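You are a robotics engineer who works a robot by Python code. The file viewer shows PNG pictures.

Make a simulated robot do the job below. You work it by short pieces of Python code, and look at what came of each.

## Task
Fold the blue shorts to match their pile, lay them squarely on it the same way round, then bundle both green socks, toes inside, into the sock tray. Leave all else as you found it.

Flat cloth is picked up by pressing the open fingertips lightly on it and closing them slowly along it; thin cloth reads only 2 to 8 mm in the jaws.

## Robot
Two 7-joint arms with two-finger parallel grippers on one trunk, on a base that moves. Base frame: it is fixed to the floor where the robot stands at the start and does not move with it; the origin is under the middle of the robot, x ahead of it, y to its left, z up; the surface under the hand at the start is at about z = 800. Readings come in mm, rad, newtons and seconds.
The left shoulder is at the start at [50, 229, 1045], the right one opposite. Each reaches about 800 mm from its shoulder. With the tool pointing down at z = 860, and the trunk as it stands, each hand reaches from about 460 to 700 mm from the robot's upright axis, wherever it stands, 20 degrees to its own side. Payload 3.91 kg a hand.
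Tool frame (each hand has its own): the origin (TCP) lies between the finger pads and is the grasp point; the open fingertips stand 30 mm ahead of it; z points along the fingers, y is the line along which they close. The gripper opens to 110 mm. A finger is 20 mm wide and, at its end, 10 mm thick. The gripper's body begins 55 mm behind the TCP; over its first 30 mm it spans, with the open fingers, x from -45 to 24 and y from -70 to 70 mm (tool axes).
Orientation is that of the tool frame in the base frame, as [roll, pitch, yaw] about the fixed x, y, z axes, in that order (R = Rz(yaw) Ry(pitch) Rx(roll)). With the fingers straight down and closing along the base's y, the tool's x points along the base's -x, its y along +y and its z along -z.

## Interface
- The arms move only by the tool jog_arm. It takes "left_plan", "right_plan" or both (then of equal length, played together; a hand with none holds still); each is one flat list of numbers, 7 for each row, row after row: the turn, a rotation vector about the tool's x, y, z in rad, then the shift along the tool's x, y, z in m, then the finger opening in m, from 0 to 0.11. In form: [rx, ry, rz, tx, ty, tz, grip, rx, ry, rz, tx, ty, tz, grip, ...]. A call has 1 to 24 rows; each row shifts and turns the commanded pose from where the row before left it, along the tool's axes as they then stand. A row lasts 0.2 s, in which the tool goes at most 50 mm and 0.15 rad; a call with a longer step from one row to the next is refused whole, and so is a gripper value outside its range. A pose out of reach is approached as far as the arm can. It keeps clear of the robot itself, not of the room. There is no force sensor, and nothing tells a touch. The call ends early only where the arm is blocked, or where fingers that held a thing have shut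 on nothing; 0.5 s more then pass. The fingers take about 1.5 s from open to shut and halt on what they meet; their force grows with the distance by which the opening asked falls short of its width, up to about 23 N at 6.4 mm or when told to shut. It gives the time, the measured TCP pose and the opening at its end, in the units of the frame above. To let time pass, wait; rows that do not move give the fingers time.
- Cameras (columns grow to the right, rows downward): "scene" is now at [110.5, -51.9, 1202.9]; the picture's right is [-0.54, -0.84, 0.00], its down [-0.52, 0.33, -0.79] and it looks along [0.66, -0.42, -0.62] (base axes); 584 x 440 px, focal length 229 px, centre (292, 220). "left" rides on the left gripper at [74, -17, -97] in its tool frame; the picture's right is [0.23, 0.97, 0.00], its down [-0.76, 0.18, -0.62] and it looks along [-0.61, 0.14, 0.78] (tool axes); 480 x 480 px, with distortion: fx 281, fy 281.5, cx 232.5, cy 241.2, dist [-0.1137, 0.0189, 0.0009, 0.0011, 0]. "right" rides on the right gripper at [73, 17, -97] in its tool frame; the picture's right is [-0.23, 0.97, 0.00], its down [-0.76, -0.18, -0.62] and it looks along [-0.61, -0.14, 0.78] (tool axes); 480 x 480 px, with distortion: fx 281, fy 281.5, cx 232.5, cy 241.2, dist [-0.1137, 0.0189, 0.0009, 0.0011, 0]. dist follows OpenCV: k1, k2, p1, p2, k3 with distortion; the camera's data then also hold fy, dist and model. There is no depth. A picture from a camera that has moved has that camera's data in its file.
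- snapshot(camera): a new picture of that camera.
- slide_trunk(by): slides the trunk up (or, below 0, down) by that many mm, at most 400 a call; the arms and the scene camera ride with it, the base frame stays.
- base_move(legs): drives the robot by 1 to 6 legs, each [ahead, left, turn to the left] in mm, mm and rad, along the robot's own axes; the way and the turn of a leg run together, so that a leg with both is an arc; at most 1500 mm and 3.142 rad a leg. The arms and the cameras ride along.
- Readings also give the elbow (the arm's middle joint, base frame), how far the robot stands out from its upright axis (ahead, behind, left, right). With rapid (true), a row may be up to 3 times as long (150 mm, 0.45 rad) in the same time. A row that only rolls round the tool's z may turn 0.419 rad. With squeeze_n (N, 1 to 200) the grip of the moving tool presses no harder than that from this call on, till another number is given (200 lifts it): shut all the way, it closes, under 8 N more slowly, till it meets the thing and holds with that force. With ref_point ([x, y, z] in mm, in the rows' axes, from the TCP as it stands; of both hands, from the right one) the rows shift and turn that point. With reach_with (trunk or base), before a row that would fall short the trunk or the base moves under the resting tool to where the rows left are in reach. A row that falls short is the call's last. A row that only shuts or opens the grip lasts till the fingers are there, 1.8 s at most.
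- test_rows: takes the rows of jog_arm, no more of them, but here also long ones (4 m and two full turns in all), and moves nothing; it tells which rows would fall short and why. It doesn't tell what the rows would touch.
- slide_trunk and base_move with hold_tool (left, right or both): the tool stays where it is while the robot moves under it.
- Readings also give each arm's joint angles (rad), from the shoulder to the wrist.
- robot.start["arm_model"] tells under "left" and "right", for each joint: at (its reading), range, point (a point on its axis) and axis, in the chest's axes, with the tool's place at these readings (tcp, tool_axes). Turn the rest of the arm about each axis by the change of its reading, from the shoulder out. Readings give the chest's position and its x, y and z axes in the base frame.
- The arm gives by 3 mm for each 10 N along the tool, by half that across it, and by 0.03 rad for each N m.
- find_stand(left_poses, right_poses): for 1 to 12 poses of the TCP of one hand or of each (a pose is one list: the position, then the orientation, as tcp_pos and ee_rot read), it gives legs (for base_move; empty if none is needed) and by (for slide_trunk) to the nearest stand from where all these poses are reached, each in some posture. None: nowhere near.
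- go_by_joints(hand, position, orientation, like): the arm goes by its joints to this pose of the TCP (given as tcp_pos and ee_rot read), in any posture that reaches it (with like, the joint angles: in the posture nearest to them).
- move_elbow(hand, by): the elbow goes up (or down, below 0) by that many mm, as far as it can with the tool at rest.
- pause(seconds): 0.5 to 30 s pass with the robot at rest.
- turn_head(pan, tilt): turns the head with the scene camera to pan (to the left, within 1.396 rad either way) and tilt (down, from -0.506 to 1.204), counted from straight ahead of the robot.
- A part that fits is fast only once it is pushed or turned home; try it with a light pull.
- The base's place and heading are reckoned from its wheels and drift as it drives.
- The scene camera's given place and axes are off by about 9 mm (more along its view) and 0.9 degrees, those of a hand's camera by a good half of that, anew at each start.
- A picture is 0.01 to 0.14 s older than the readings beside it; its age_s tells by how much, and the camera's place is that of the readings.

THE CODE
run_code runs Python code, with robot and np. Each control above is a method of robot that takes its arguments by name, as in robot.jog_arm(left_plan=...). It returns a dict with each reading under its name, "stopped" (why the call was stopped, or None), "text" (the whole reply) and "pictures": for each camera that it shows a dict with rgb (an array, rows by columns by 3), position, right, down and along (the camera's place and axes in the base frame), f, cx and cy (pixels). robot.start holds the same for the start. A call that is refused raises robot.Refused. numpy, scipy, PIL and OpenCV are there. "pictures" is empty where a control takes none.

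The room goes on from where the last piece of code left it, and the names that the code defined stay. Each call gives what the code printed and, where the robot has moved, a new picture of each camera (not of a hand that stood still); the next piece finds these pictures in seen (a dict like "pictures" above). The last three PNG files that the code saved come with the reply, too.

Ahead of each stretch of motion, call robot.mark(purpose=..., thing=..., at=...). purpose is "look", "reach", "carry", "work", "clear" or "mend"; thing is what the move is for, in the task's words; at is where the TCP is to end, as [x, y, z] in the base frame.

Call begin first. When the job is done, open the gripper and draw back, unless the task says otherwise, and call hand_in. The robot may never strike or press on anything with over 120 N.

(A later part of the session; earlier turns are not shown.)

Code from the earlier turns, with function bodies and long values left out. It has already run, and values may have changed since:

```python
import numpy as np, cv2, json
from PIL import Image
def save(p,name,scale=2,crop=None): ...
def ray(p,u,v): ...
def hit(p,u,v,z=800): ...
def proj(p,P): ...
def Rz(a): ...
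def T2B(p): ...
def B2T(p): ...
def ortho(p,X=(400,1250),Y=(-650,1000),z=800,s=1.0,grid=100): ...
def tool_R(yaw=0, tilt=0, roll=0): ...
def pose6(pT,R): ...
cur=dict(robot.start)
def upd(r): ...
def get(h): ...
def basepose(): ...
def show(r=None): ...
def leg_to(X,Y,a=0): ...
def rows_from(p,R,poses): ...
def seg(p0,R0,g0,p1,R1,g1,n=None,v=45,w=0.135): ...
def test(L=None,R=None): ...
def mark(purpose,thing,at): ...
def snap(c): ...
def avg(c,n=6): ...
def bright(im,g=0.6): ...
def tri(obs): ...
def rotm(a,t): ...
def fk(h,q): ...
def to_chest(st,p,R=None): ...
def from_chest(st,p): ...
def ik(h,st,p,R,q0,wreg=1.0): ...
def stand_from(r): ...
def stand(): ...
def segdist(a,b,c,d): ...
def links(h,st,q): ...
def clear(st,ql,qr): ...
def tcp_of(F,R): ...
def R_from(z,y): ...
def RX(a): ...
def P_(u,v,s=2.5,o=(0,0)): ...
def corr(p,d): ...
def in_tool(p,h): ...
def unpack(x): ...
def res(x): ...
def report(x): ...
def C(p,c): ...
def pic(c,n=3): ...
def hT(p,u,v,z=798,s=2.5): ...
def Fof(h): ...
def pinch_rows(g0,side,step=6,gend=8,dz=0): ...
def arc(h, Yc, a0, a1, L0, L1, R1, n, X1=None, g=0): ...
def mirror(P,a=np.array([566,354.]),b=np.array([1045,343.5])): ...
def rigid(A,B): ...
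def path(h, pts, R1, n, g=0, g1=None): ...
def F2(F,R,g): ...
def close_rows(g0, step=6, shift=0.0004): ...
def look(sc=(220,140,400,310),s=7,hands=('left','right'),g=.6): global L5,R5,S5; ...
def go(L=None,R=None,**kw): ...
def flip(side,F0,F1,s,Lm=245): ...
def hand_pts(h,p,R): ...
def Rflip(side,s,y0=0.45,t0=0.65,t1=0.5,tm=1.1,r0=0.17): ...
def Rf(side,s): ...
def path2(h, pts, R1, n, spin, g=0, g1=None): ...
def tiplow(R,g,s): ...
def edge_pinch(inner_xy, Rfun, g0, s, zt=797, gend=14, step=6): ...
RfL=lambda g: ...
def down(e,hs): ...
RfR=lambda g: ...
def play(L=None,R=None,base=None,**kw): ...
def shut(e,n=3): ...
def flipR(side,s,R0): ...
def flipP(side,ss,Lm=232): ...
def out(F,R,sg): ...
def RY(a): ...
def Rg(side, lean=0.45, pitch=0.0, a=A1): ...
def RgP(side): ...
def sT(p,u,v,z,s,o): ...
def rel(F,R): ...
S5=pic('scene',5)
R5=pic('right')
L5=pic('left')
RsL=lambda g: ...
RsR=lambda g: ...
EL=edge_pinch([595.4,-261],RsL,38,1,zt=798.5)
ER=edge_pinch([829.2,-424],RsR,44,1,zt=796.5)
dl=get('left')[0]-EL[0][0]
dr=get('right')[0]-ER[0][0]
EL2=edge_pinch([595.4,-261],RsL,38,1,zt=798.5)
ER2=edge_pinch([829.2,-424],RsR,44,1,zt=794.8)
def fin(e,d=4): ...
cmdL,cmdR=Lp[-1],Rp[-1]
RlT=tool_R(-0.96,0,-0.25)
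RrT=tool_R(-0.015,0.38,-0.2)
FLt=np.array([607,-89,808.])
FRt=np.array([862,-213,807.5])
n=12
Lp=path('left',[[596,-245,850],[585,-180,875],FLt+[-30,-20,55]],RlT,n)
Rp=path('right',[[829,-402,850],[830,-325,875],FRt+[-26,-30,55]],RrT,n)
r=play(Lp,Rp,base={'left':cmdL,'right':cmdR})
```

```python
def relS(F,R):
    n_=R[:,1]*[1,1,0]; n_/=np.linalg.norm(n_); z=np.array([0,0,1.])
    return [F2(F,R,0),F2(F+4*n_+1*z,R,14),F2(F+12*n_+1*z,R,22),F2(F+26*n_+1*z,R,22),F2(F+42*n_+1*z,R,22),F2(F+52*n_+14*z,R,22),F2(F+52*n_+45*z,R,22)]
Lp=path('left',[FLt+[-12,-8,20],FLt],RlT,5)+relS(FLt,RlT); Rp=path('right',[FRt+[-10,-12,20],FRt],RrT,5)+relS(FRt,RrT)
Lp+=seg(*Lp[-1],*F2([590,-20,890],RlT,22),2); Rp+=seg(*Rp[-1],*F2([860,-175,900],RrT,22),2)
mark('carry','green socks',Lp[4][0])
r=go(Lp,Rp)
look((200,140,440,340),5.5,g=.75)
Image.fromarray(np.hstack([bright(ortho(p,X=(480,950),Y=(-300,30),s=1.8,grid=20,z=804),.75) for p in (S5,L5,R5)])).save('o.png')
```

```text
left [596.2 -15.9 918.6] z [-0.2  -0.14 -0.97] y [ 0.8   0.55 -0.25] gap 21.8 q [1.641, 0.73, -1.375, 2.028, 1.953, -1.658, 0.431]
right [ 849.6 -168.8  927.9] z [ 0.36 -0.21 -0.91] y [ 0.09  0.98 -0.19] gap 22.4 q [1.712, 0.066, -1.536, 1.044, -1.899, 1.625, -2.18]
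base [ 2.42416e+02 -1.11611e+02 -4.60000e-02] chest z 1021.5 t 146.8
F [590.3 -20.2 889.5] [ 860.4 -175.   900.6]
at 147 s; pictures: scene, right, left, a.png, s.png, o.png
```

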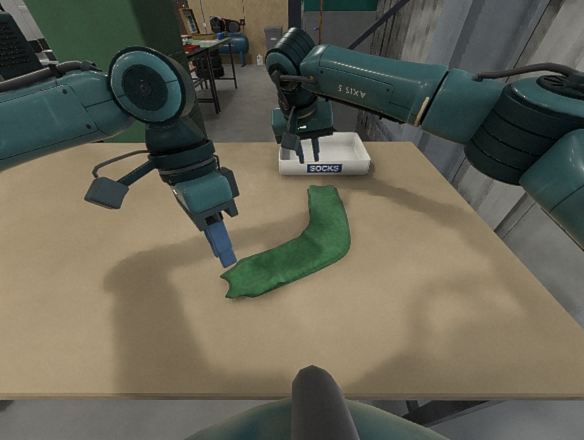

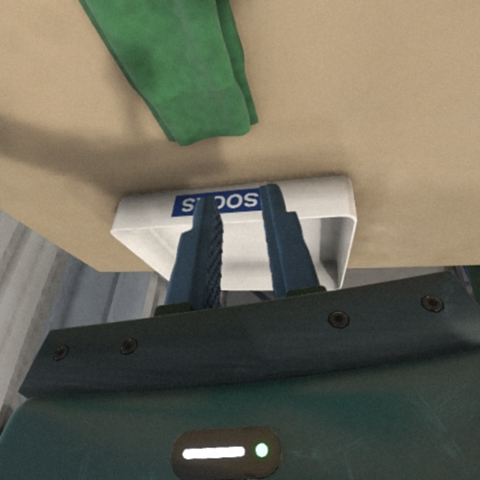

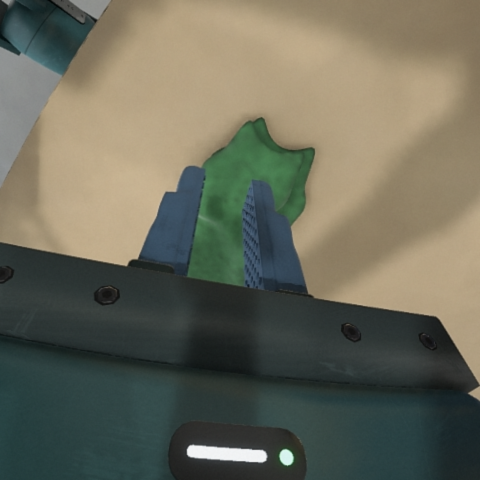

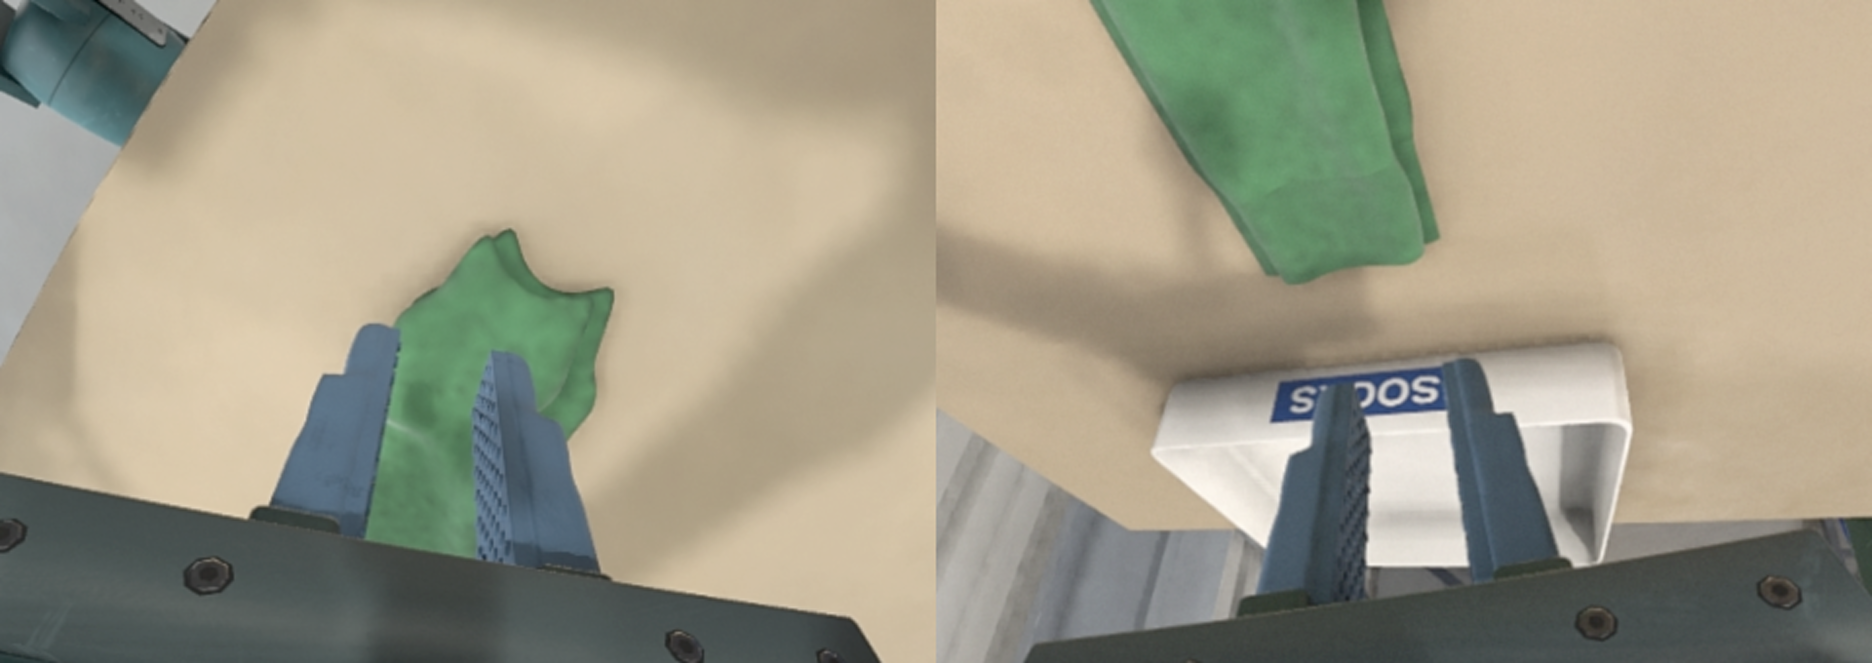

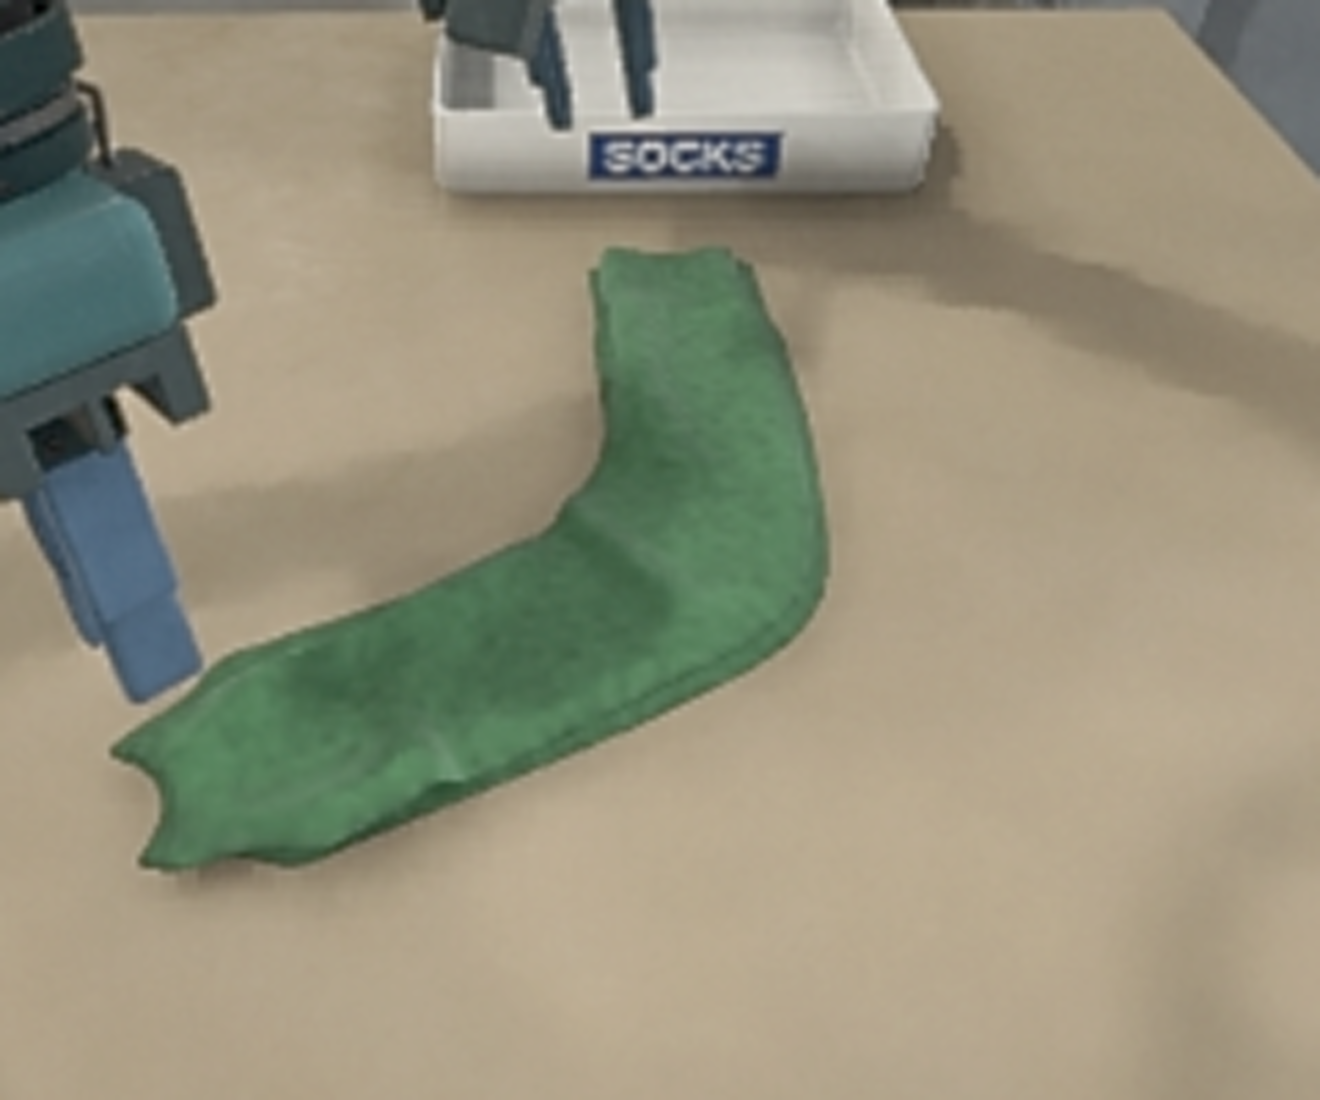

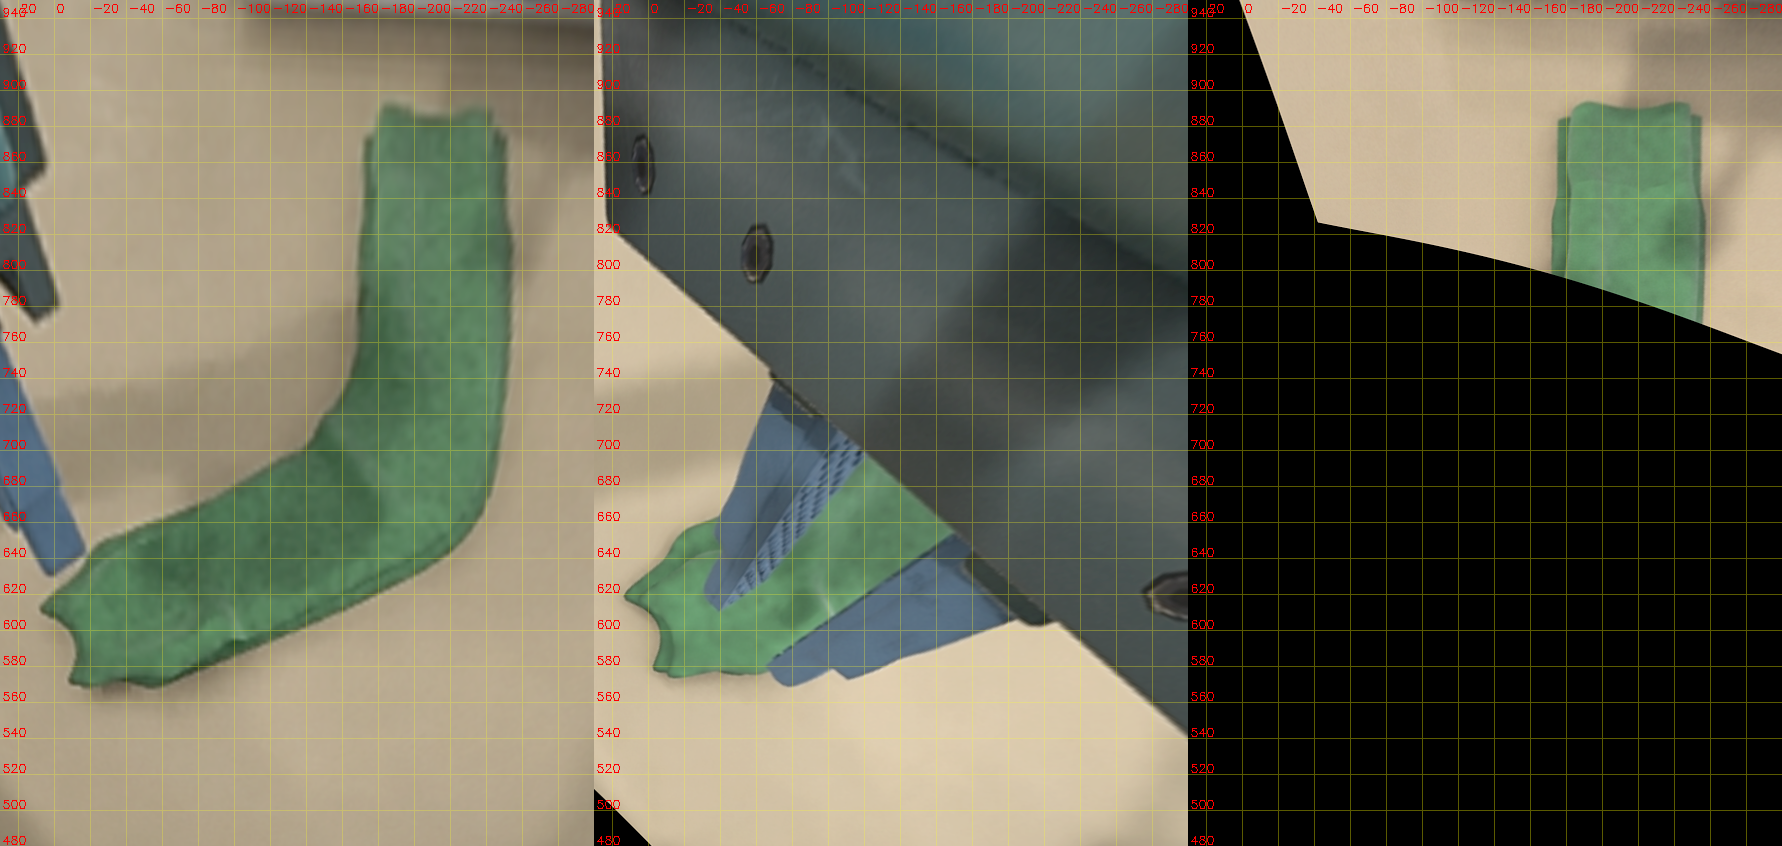

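```python
f=np.array([-0.41,0.912,0]); tip=np.array([598,5,0.]); zz=np.array([0,0,1.])
YT=-2.72
RtL=lambda g: tool_R(YT,0,min(0.25,5/(g+9)))
inner=(tip-45*f)[:2]
EL=edge_pinch(inner,RtL,50,-1,zt=798.3)
n=14
e=EL[0]; F0=e[0]+30*e[1][:,2]
Lp=path('left',[F0+[0,0,45],F0+[0,0,16]],e[1],n,g=50)+down(e,[7,3,0])
# right hand: wait beside the cuff, turned to close along the leg
RrW=tool_R(-1.65,0,0)
Rp=path('right',[[830,-400,905]],RrW,n,g=44)
mark('reach','green socks',e[0])
r=go(Lp,Rp); print(get('left')[0]-e[0])
look((180,140,420,340),5.5,g=.75)
```

```text
left [605.2 -10.7 833.4] z [ 0.04 -0.07 -1.  ] y [ 0.41 -0.91  0.08] gap 49.8 q [1.456, 0.745, -1.435, 2.185, 1.508, -1.59, -1.243]
right [ 830.  -400.2  935.3] z [ 0. -0. -1.] y [ 1.   -0.08  0.  ] gap 44.5 q [1.646, 0.51, -1.314, 0.948, -1.695, 1.847, -1.11]
base [ 2.42416e+02 -1.11611e+02 -4.60000e-02] chest z 1019.8 t 150.5
F [606.3 -13.  803.5] [ 830.1 -400.3  905.3]
[0.01579315 0.26649635 2.4143993 ]
at 151 s; pictures: scene, right, left, a.png, s.png
```

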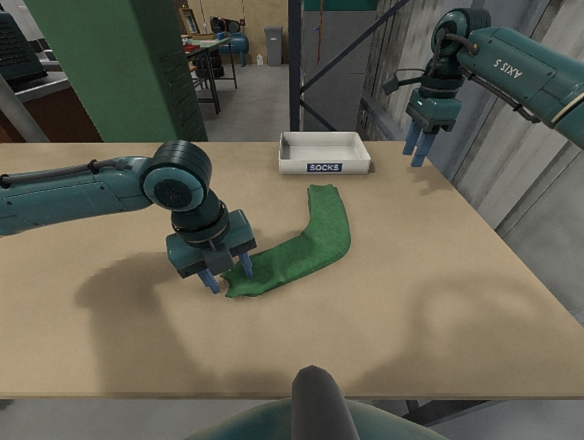

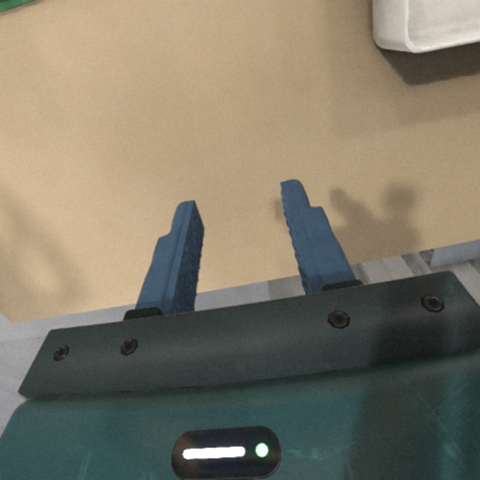

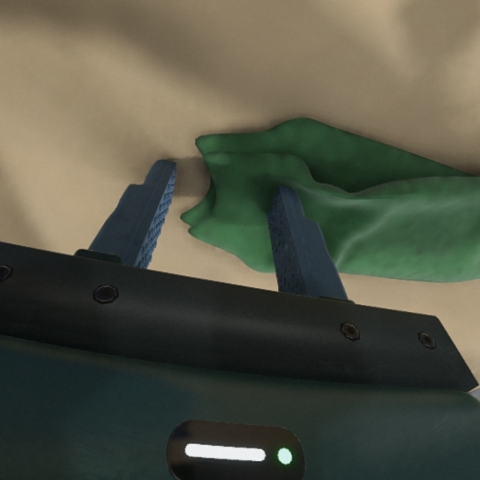

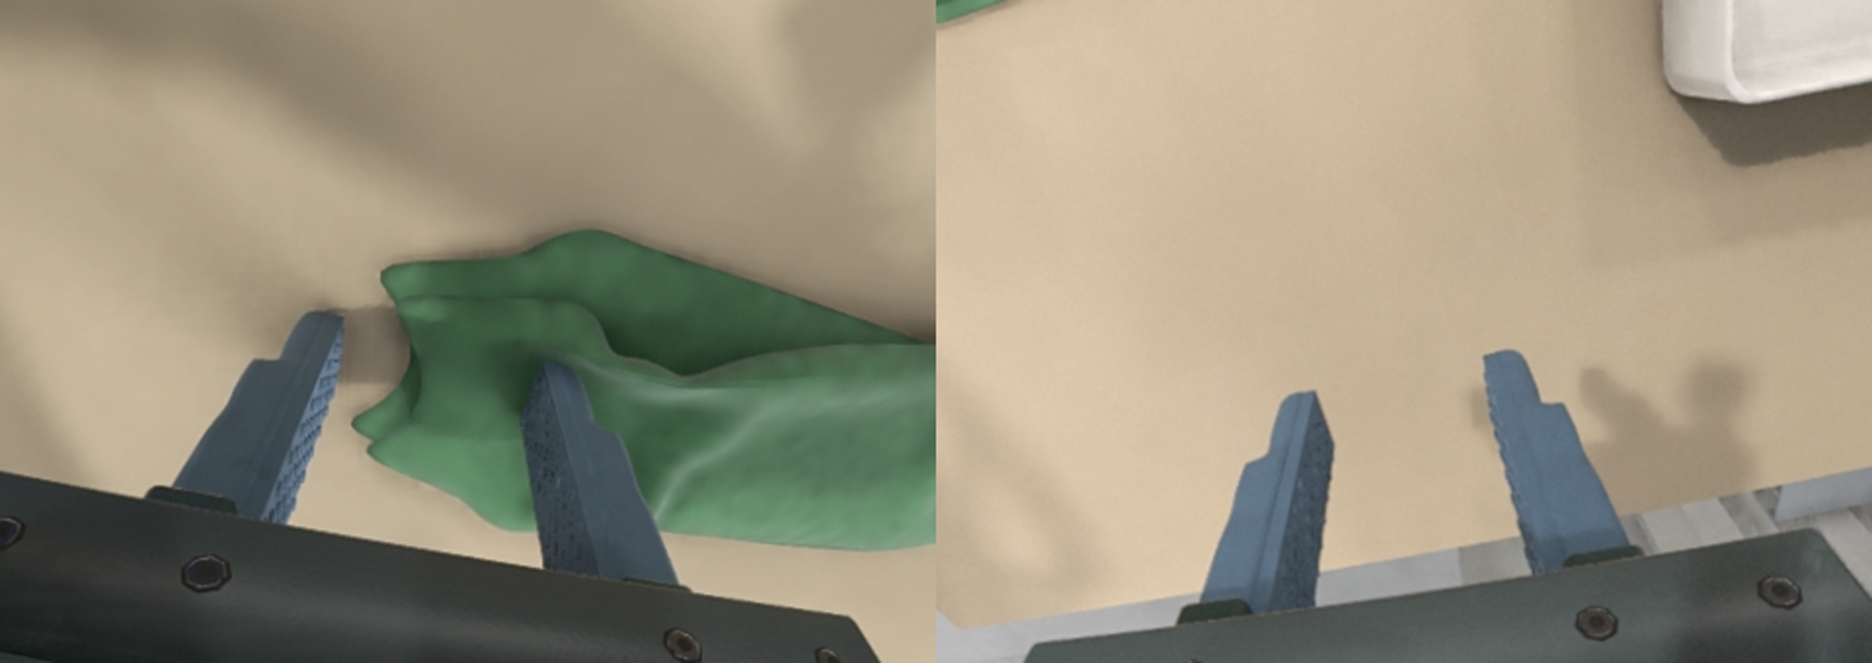

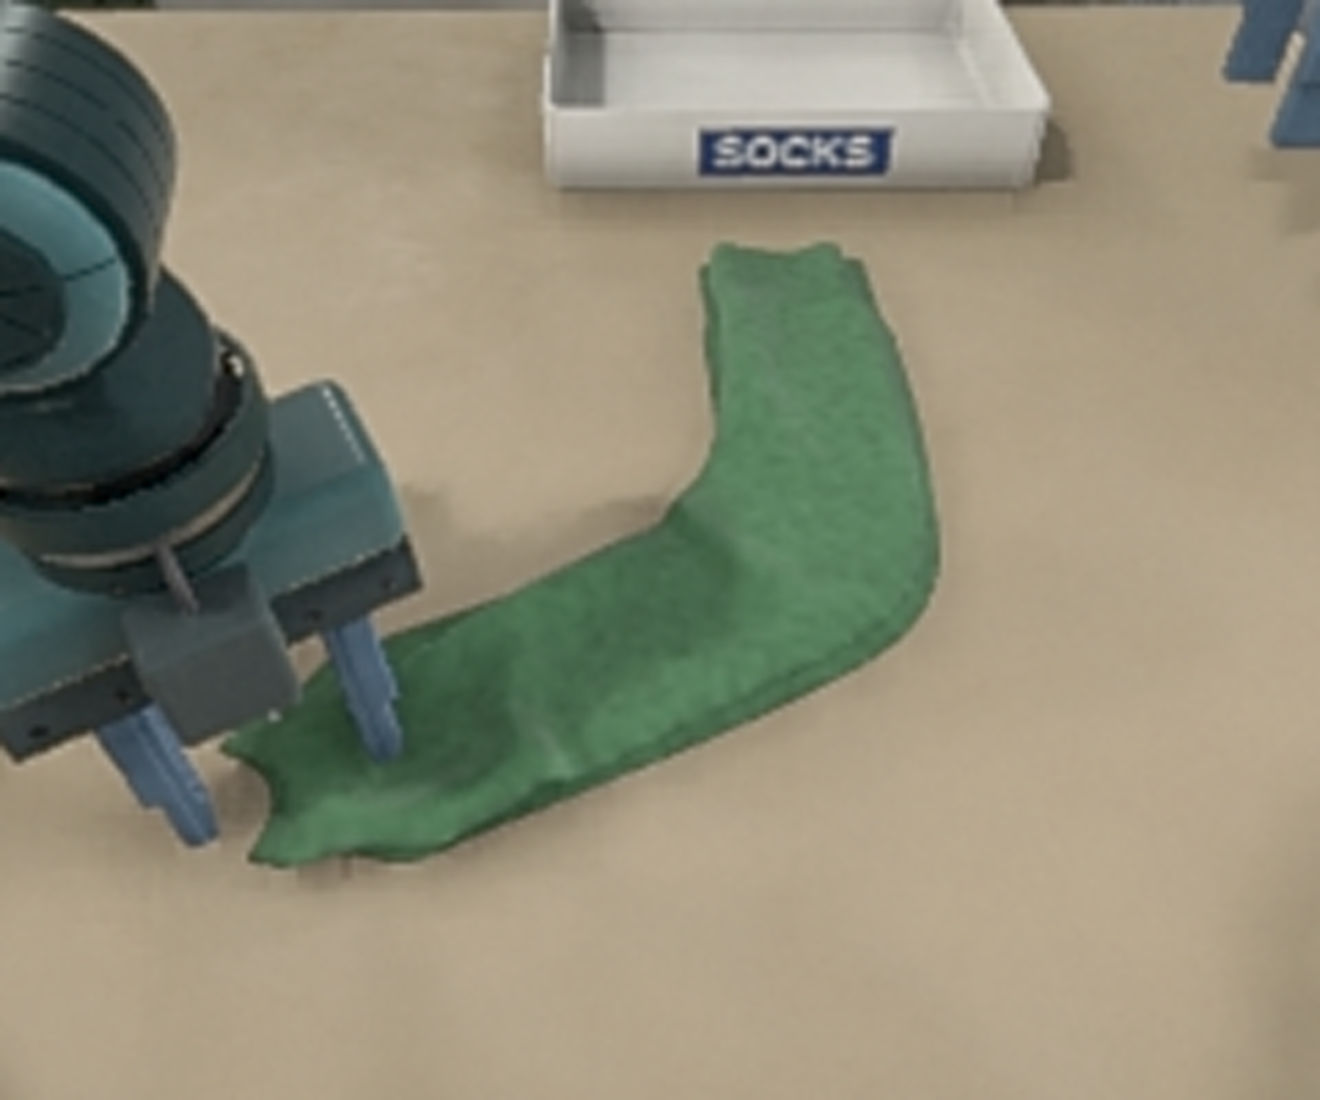

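```python
def fin(e,s,d=3): return [(e[0]-s*d*e[1][:,1]*[1,1,0],e[1],0)]*3
Lp=EL[1:]+fin(EL[-1],-1)
mark('work','green socks',Lp[-1][0])
r=play(Lp,base={'left':EL[0]}); show(r); cmdL=Lp[-1]
Lb=pic('left',1)
Fp=Fof('left')
if cur['left_finger_gap']>2:
    Lp=path('left',[Fp-6*f+22*zz,Fp-26*f+44*zz],tool_R(YT,0,0.05),4)
    r=play(Lp,base={'left':cmdL}); show(r)
look((180,140,420,340),5.5,g=.75)
save(np.hstack([bright(Lb['rgb'][:340],.7),bright(L5['rgb'][:340],.7)]),'a.png',1.95)
```

```text
left [612.5 -26.  833. ] z [ 0.09 -0.19 -0.98] y [ 0.4  -0.89  0.21] gap 4.2 q [1.415, 0.77, -1.405, 2.204, 1.447, -1.48, -1.251]
right [ 830.  -400.   935.2] z [ 0. -0. -1.] y [ 1.   -0.07  0.  ] gap 44.5 q [1.646, 0.51, -1.314, 0.948, -1.695, 1.847, -1.11]
base [ 2.42416e+02 -1.11611e+02 -4.60000e-02] chest z 1019.7 t 152.9
left [625.2 -54.  877.8] z [ 0.02 -0.04 -1.  ] y [ 0.41 -0.91  0.04] gap 4.0 q [1.555, 0.553, -1.403, 2.011, 1.613, -1.681, -1.213]
right [ 830.3 -400.   935. ] z [ 0. -0. -1.] y [ 1.   -0.07  0.  ] gap 44.5 q [1.641, 0.511, -1.314, 0.953, -1.696, 1.841, -1.108]
base [ 2.42416e+02 -1.11611e+02 -4.60000e-02] chest z 1022.5 t 154.2
at 154 s; pictures: scene, left, s.png, a.png
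```

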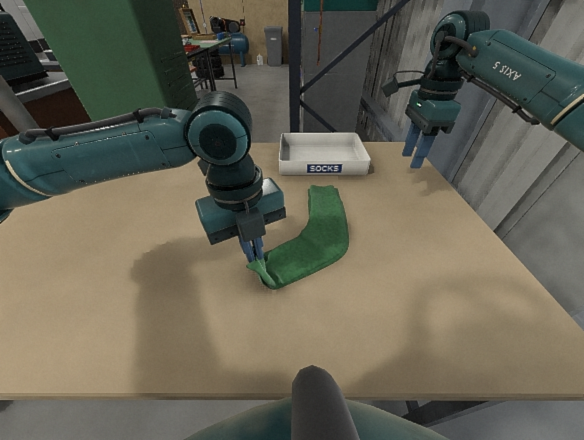

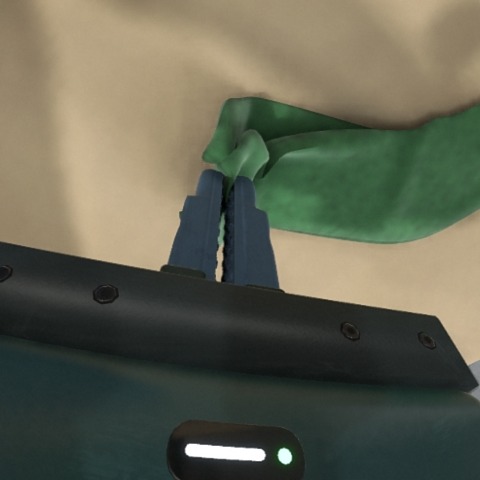

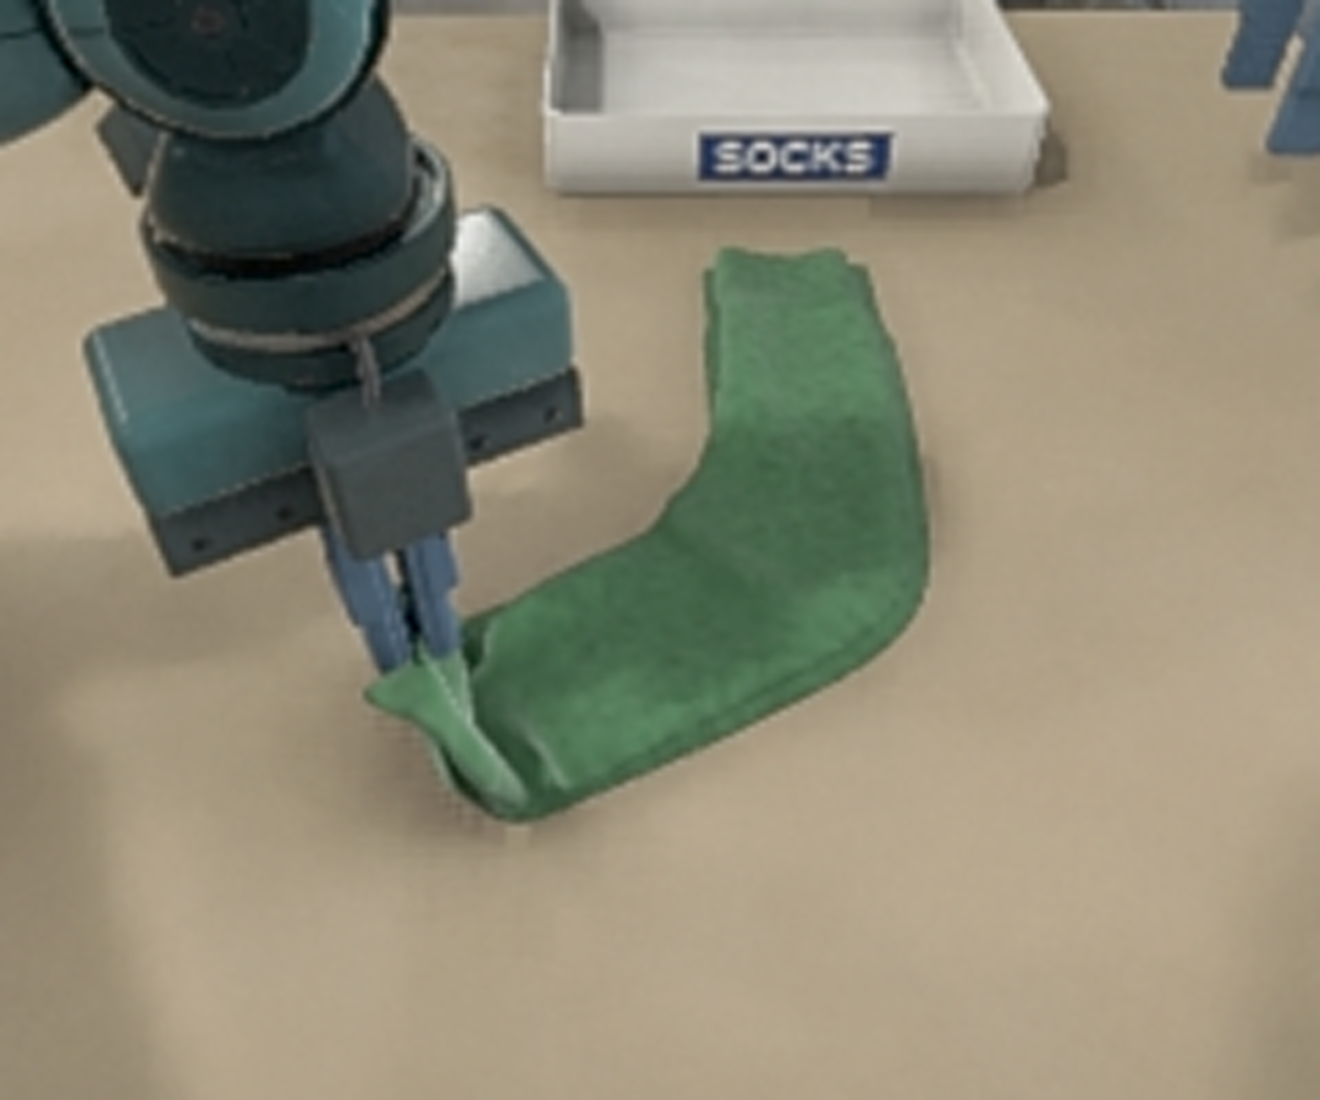

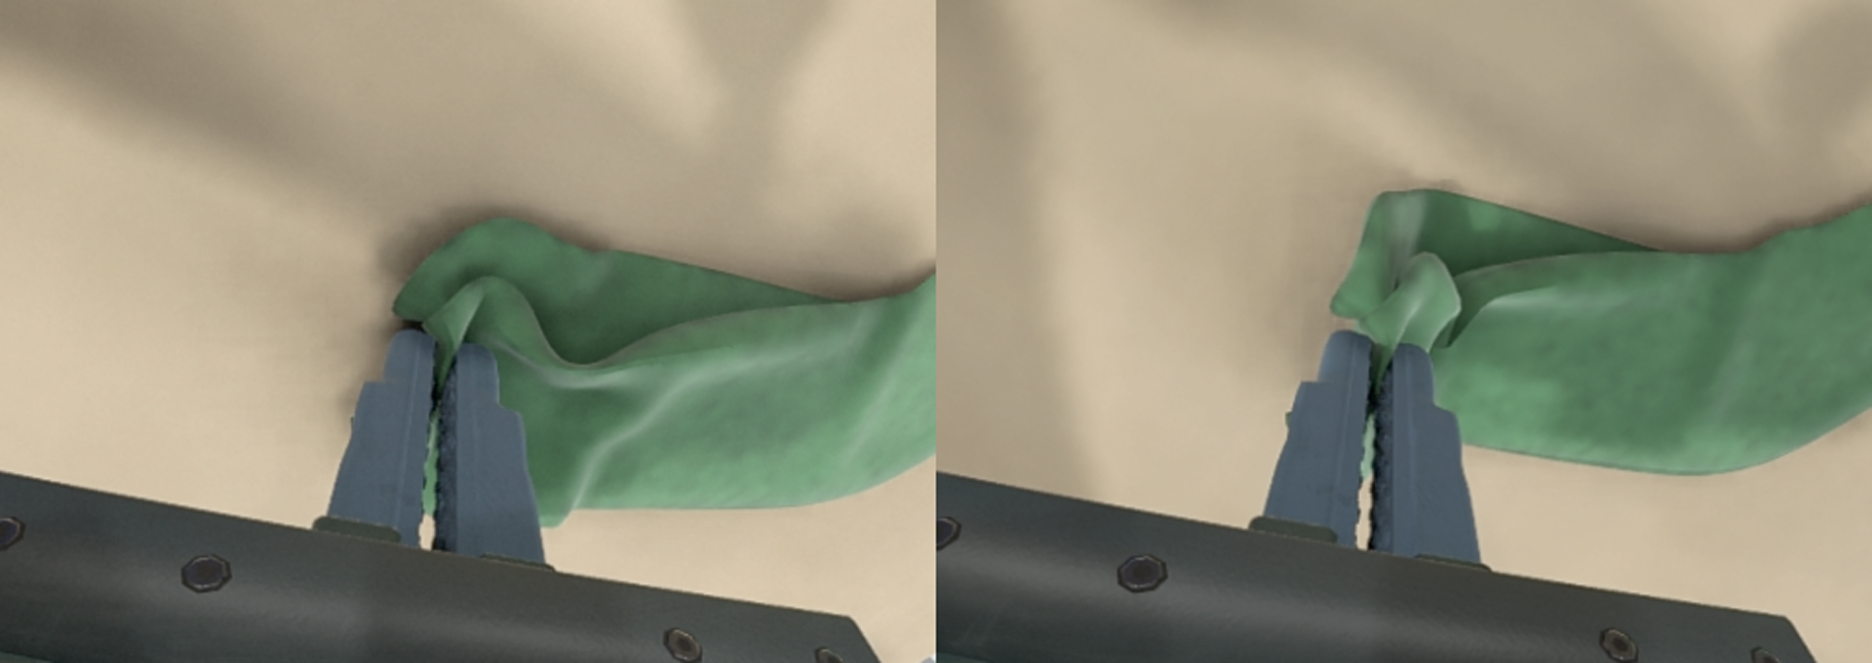

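```python
look((180,140,420,340),5.5,g=.75)
print(get('left'),Fof('left'),get('right'),Fof('right'),basepose())
```

```text
(array([625.21128679, -53.96940686, 877.8       ]), array([[ 9.11038733e-01,  4.11964186e-01,  1.71445712e-02],
       [ 4.12320782e-01, -9.10250821e-01, -3.78815940e-02],
       [-1.08420217e-19,  4.15806624e-02, -9.99135150e-01]])) [625.72562392 -55.10585468 847.82594549] (array([ 830.26049565, -400.01119905,  935.        ]), array([[ 0.07472627,  0.99720315,  0.00136402],
       [ 0.99719957, -0.07472175, -0.00311062],
       [-0.003     ,  0.00159265, -0.99999423]])) [ 830.30141627 -400.10451757  905.00017305] (np.float64(242.41562629991012), np.float64(-111.61090504794923), -0.045999999999999985)
at 154 s; pictures: a.png, s.png
```

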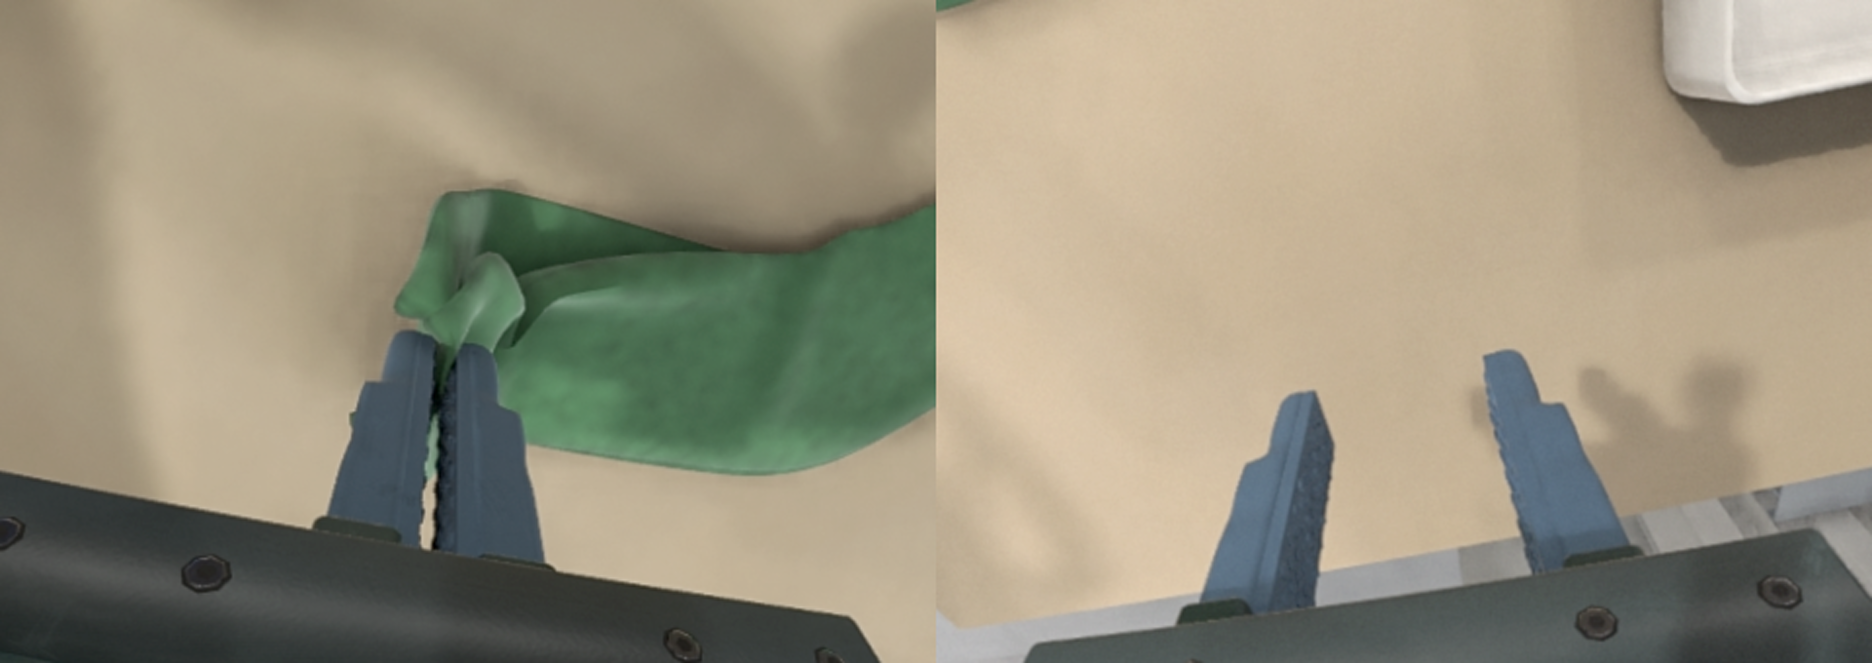

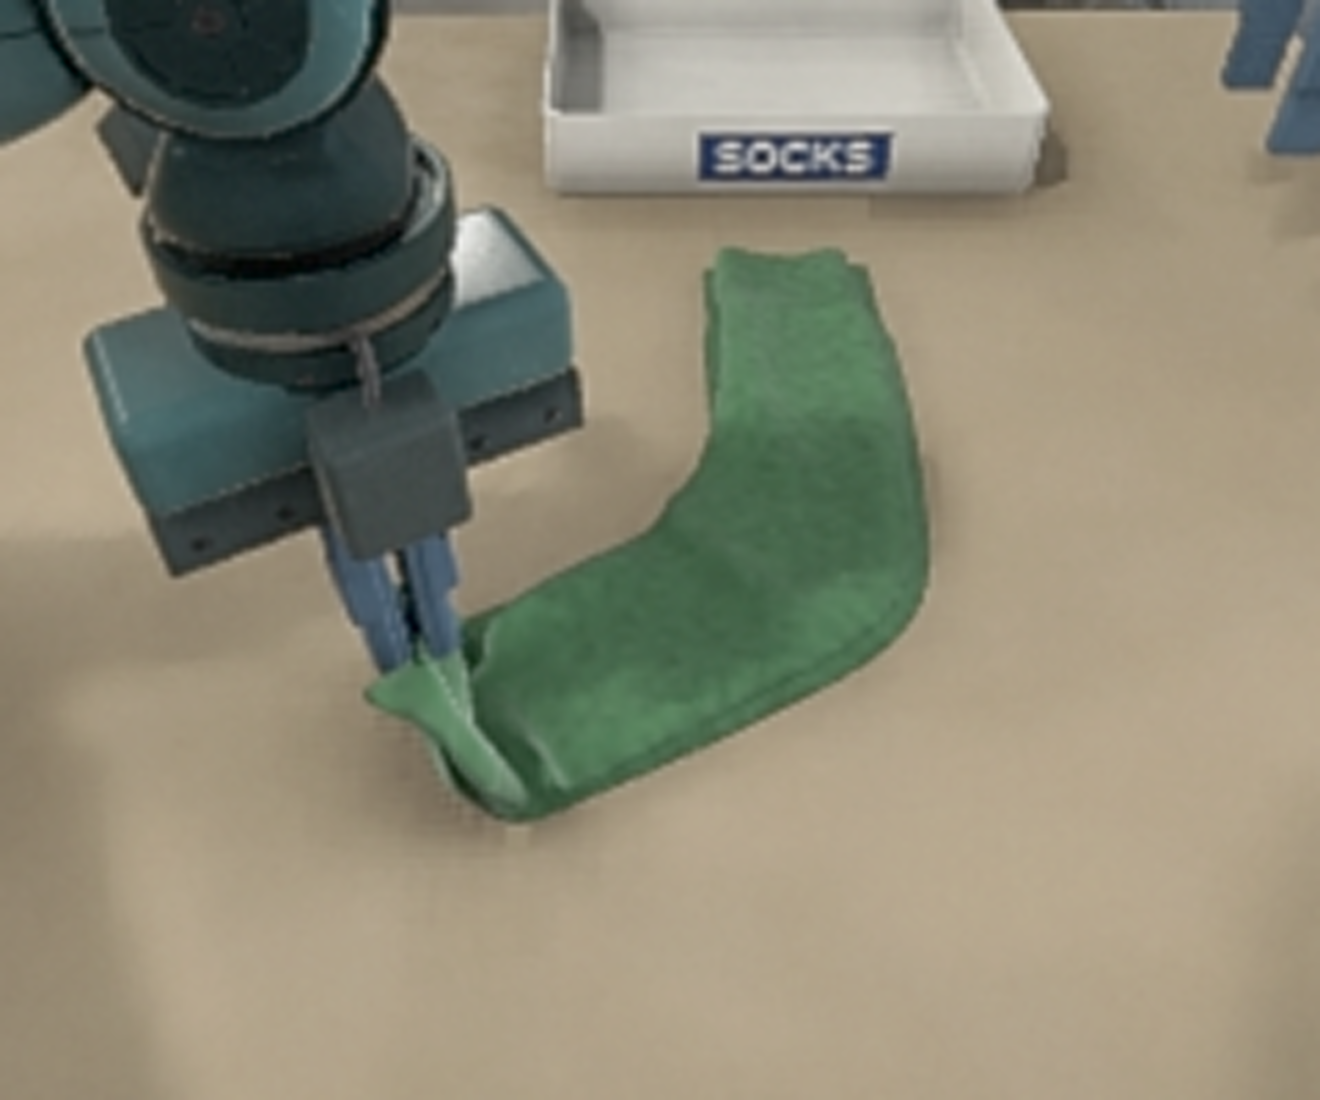

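```python
S_=lambda s,z: np.r_[np.array(tip[:2])-s*np.array(f[:2]),z]
R1=tool_R(YT,0,-0.55)
L=path('left',[S_(92,846),S_(116,832),S_(128,815)],R1,8)
print(test(L))
mark('work','green socks',L[-1][0])
r=go(L)
look((180,140,420,340),5.5,g=.75)
```

```text
every row is in reach
left [ 657.1 -125.4  841. ] z [-0.22  0.47 -0.85] y [ 0.35 -0.78 -0.52] gap 3.8 q [1.792, -0.073, -1.93, 1.267, 1.993, -1.833, -1.422]
right [ 830.3 -400.   935.2] z [ 0. -0. -1.] y [ 1.   -0.07  0.  ] gap 44.5 q [1.648, 0.508, -1.314, 0.946, -1.695, 1.848, -1.11]
base [ 2.42416e+02 -1.11611e+02 -4.60000e-02] chest z 1018.5 t 156.3
F [ 650.5 -111.2  815.4] [ 830.3 -400.1  905.2]
at 156 s; pictures: scene, left, a.png, s.png
```

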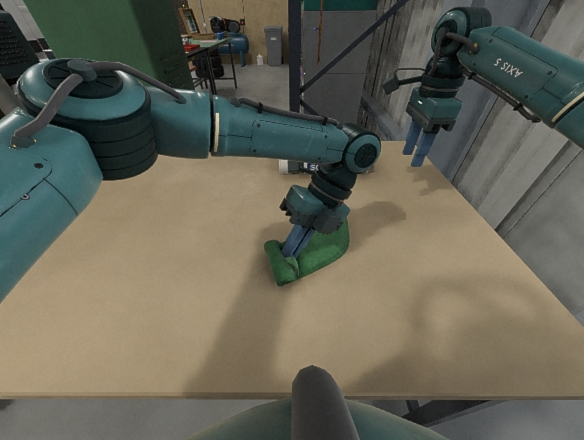

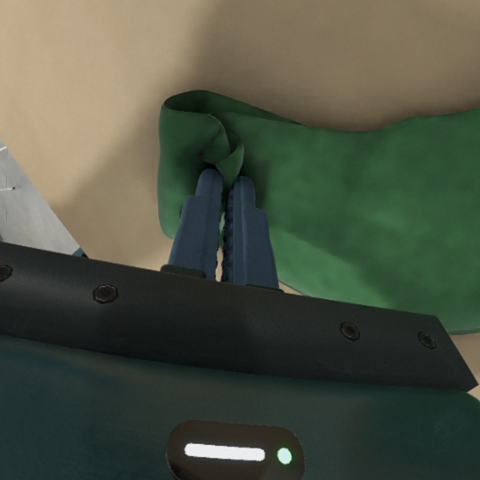

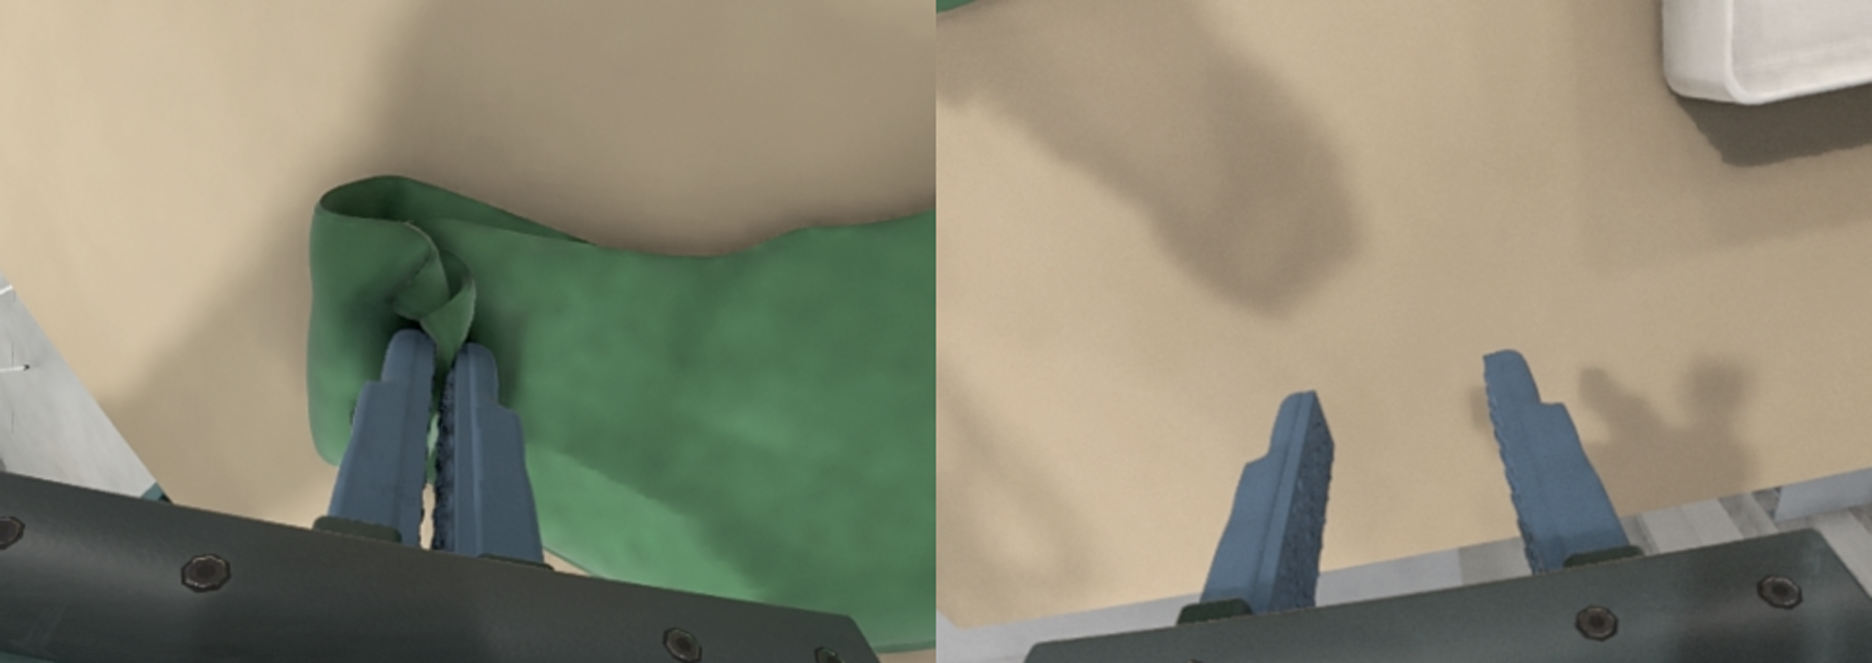

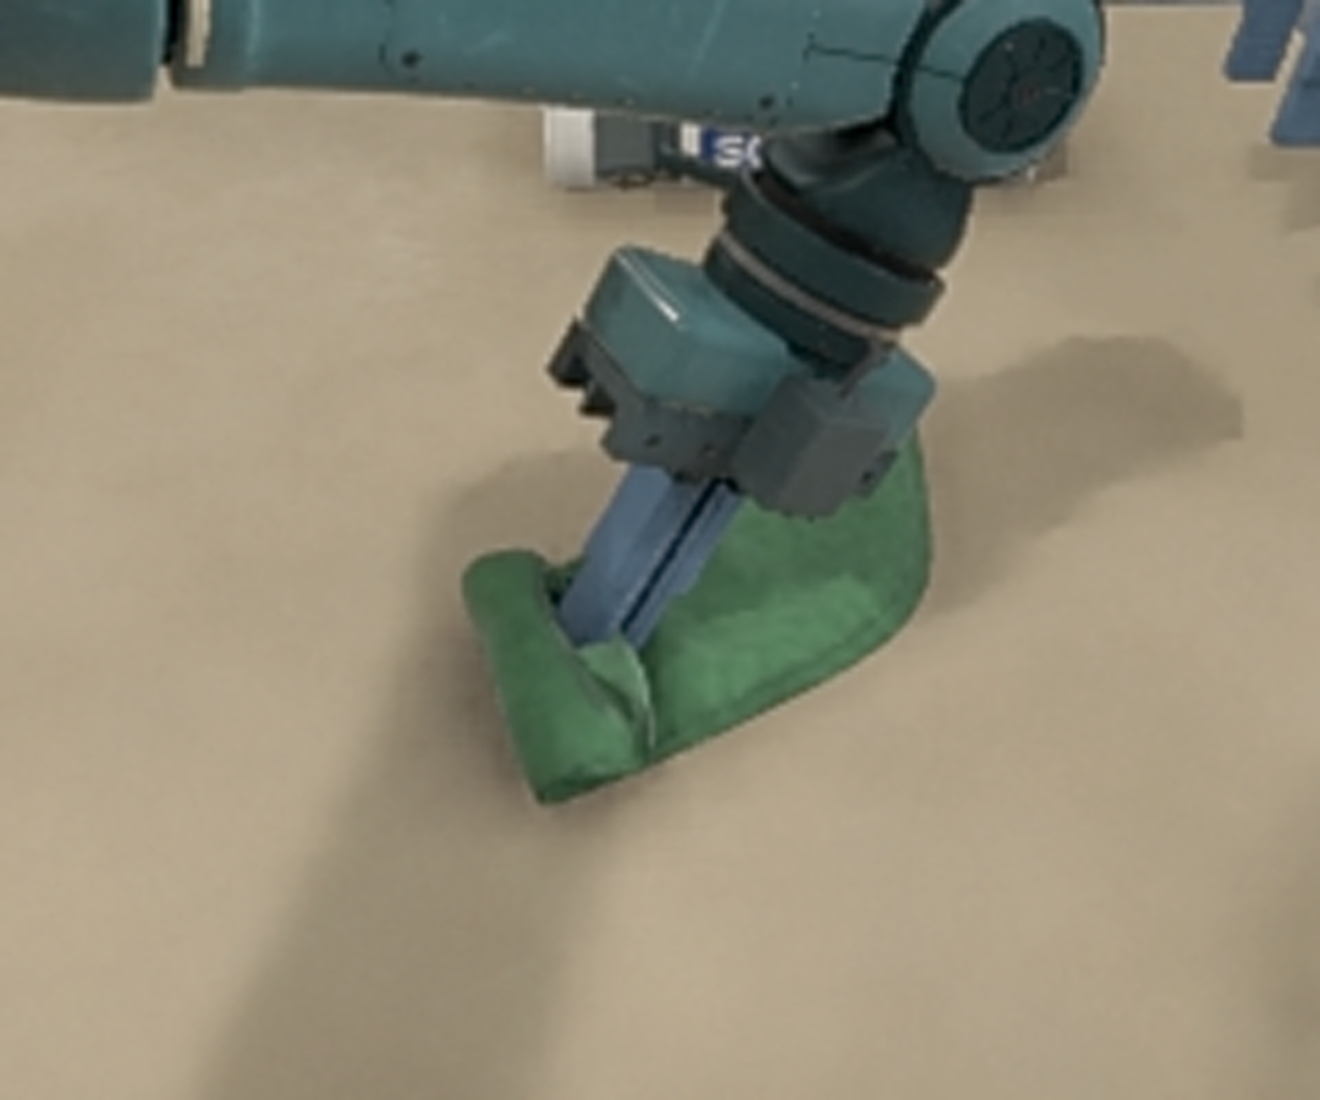

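```python
a=ortho(L5,X=(540,920),Y=(-320,40),z=803,s=2.5,grid=50); b=ortho(S5,X=(540,920),Y=(-320,40),z=800,s=2.5,grid=50)
save(np.hstack([bright(a,.7),bright(b,.7)]),'a.png',1)
save(bright(L5['rgb'],.55),'s.png',5,(130,60,330,260))
```

```text
at 156 s; pictures: a.png, s.png
```

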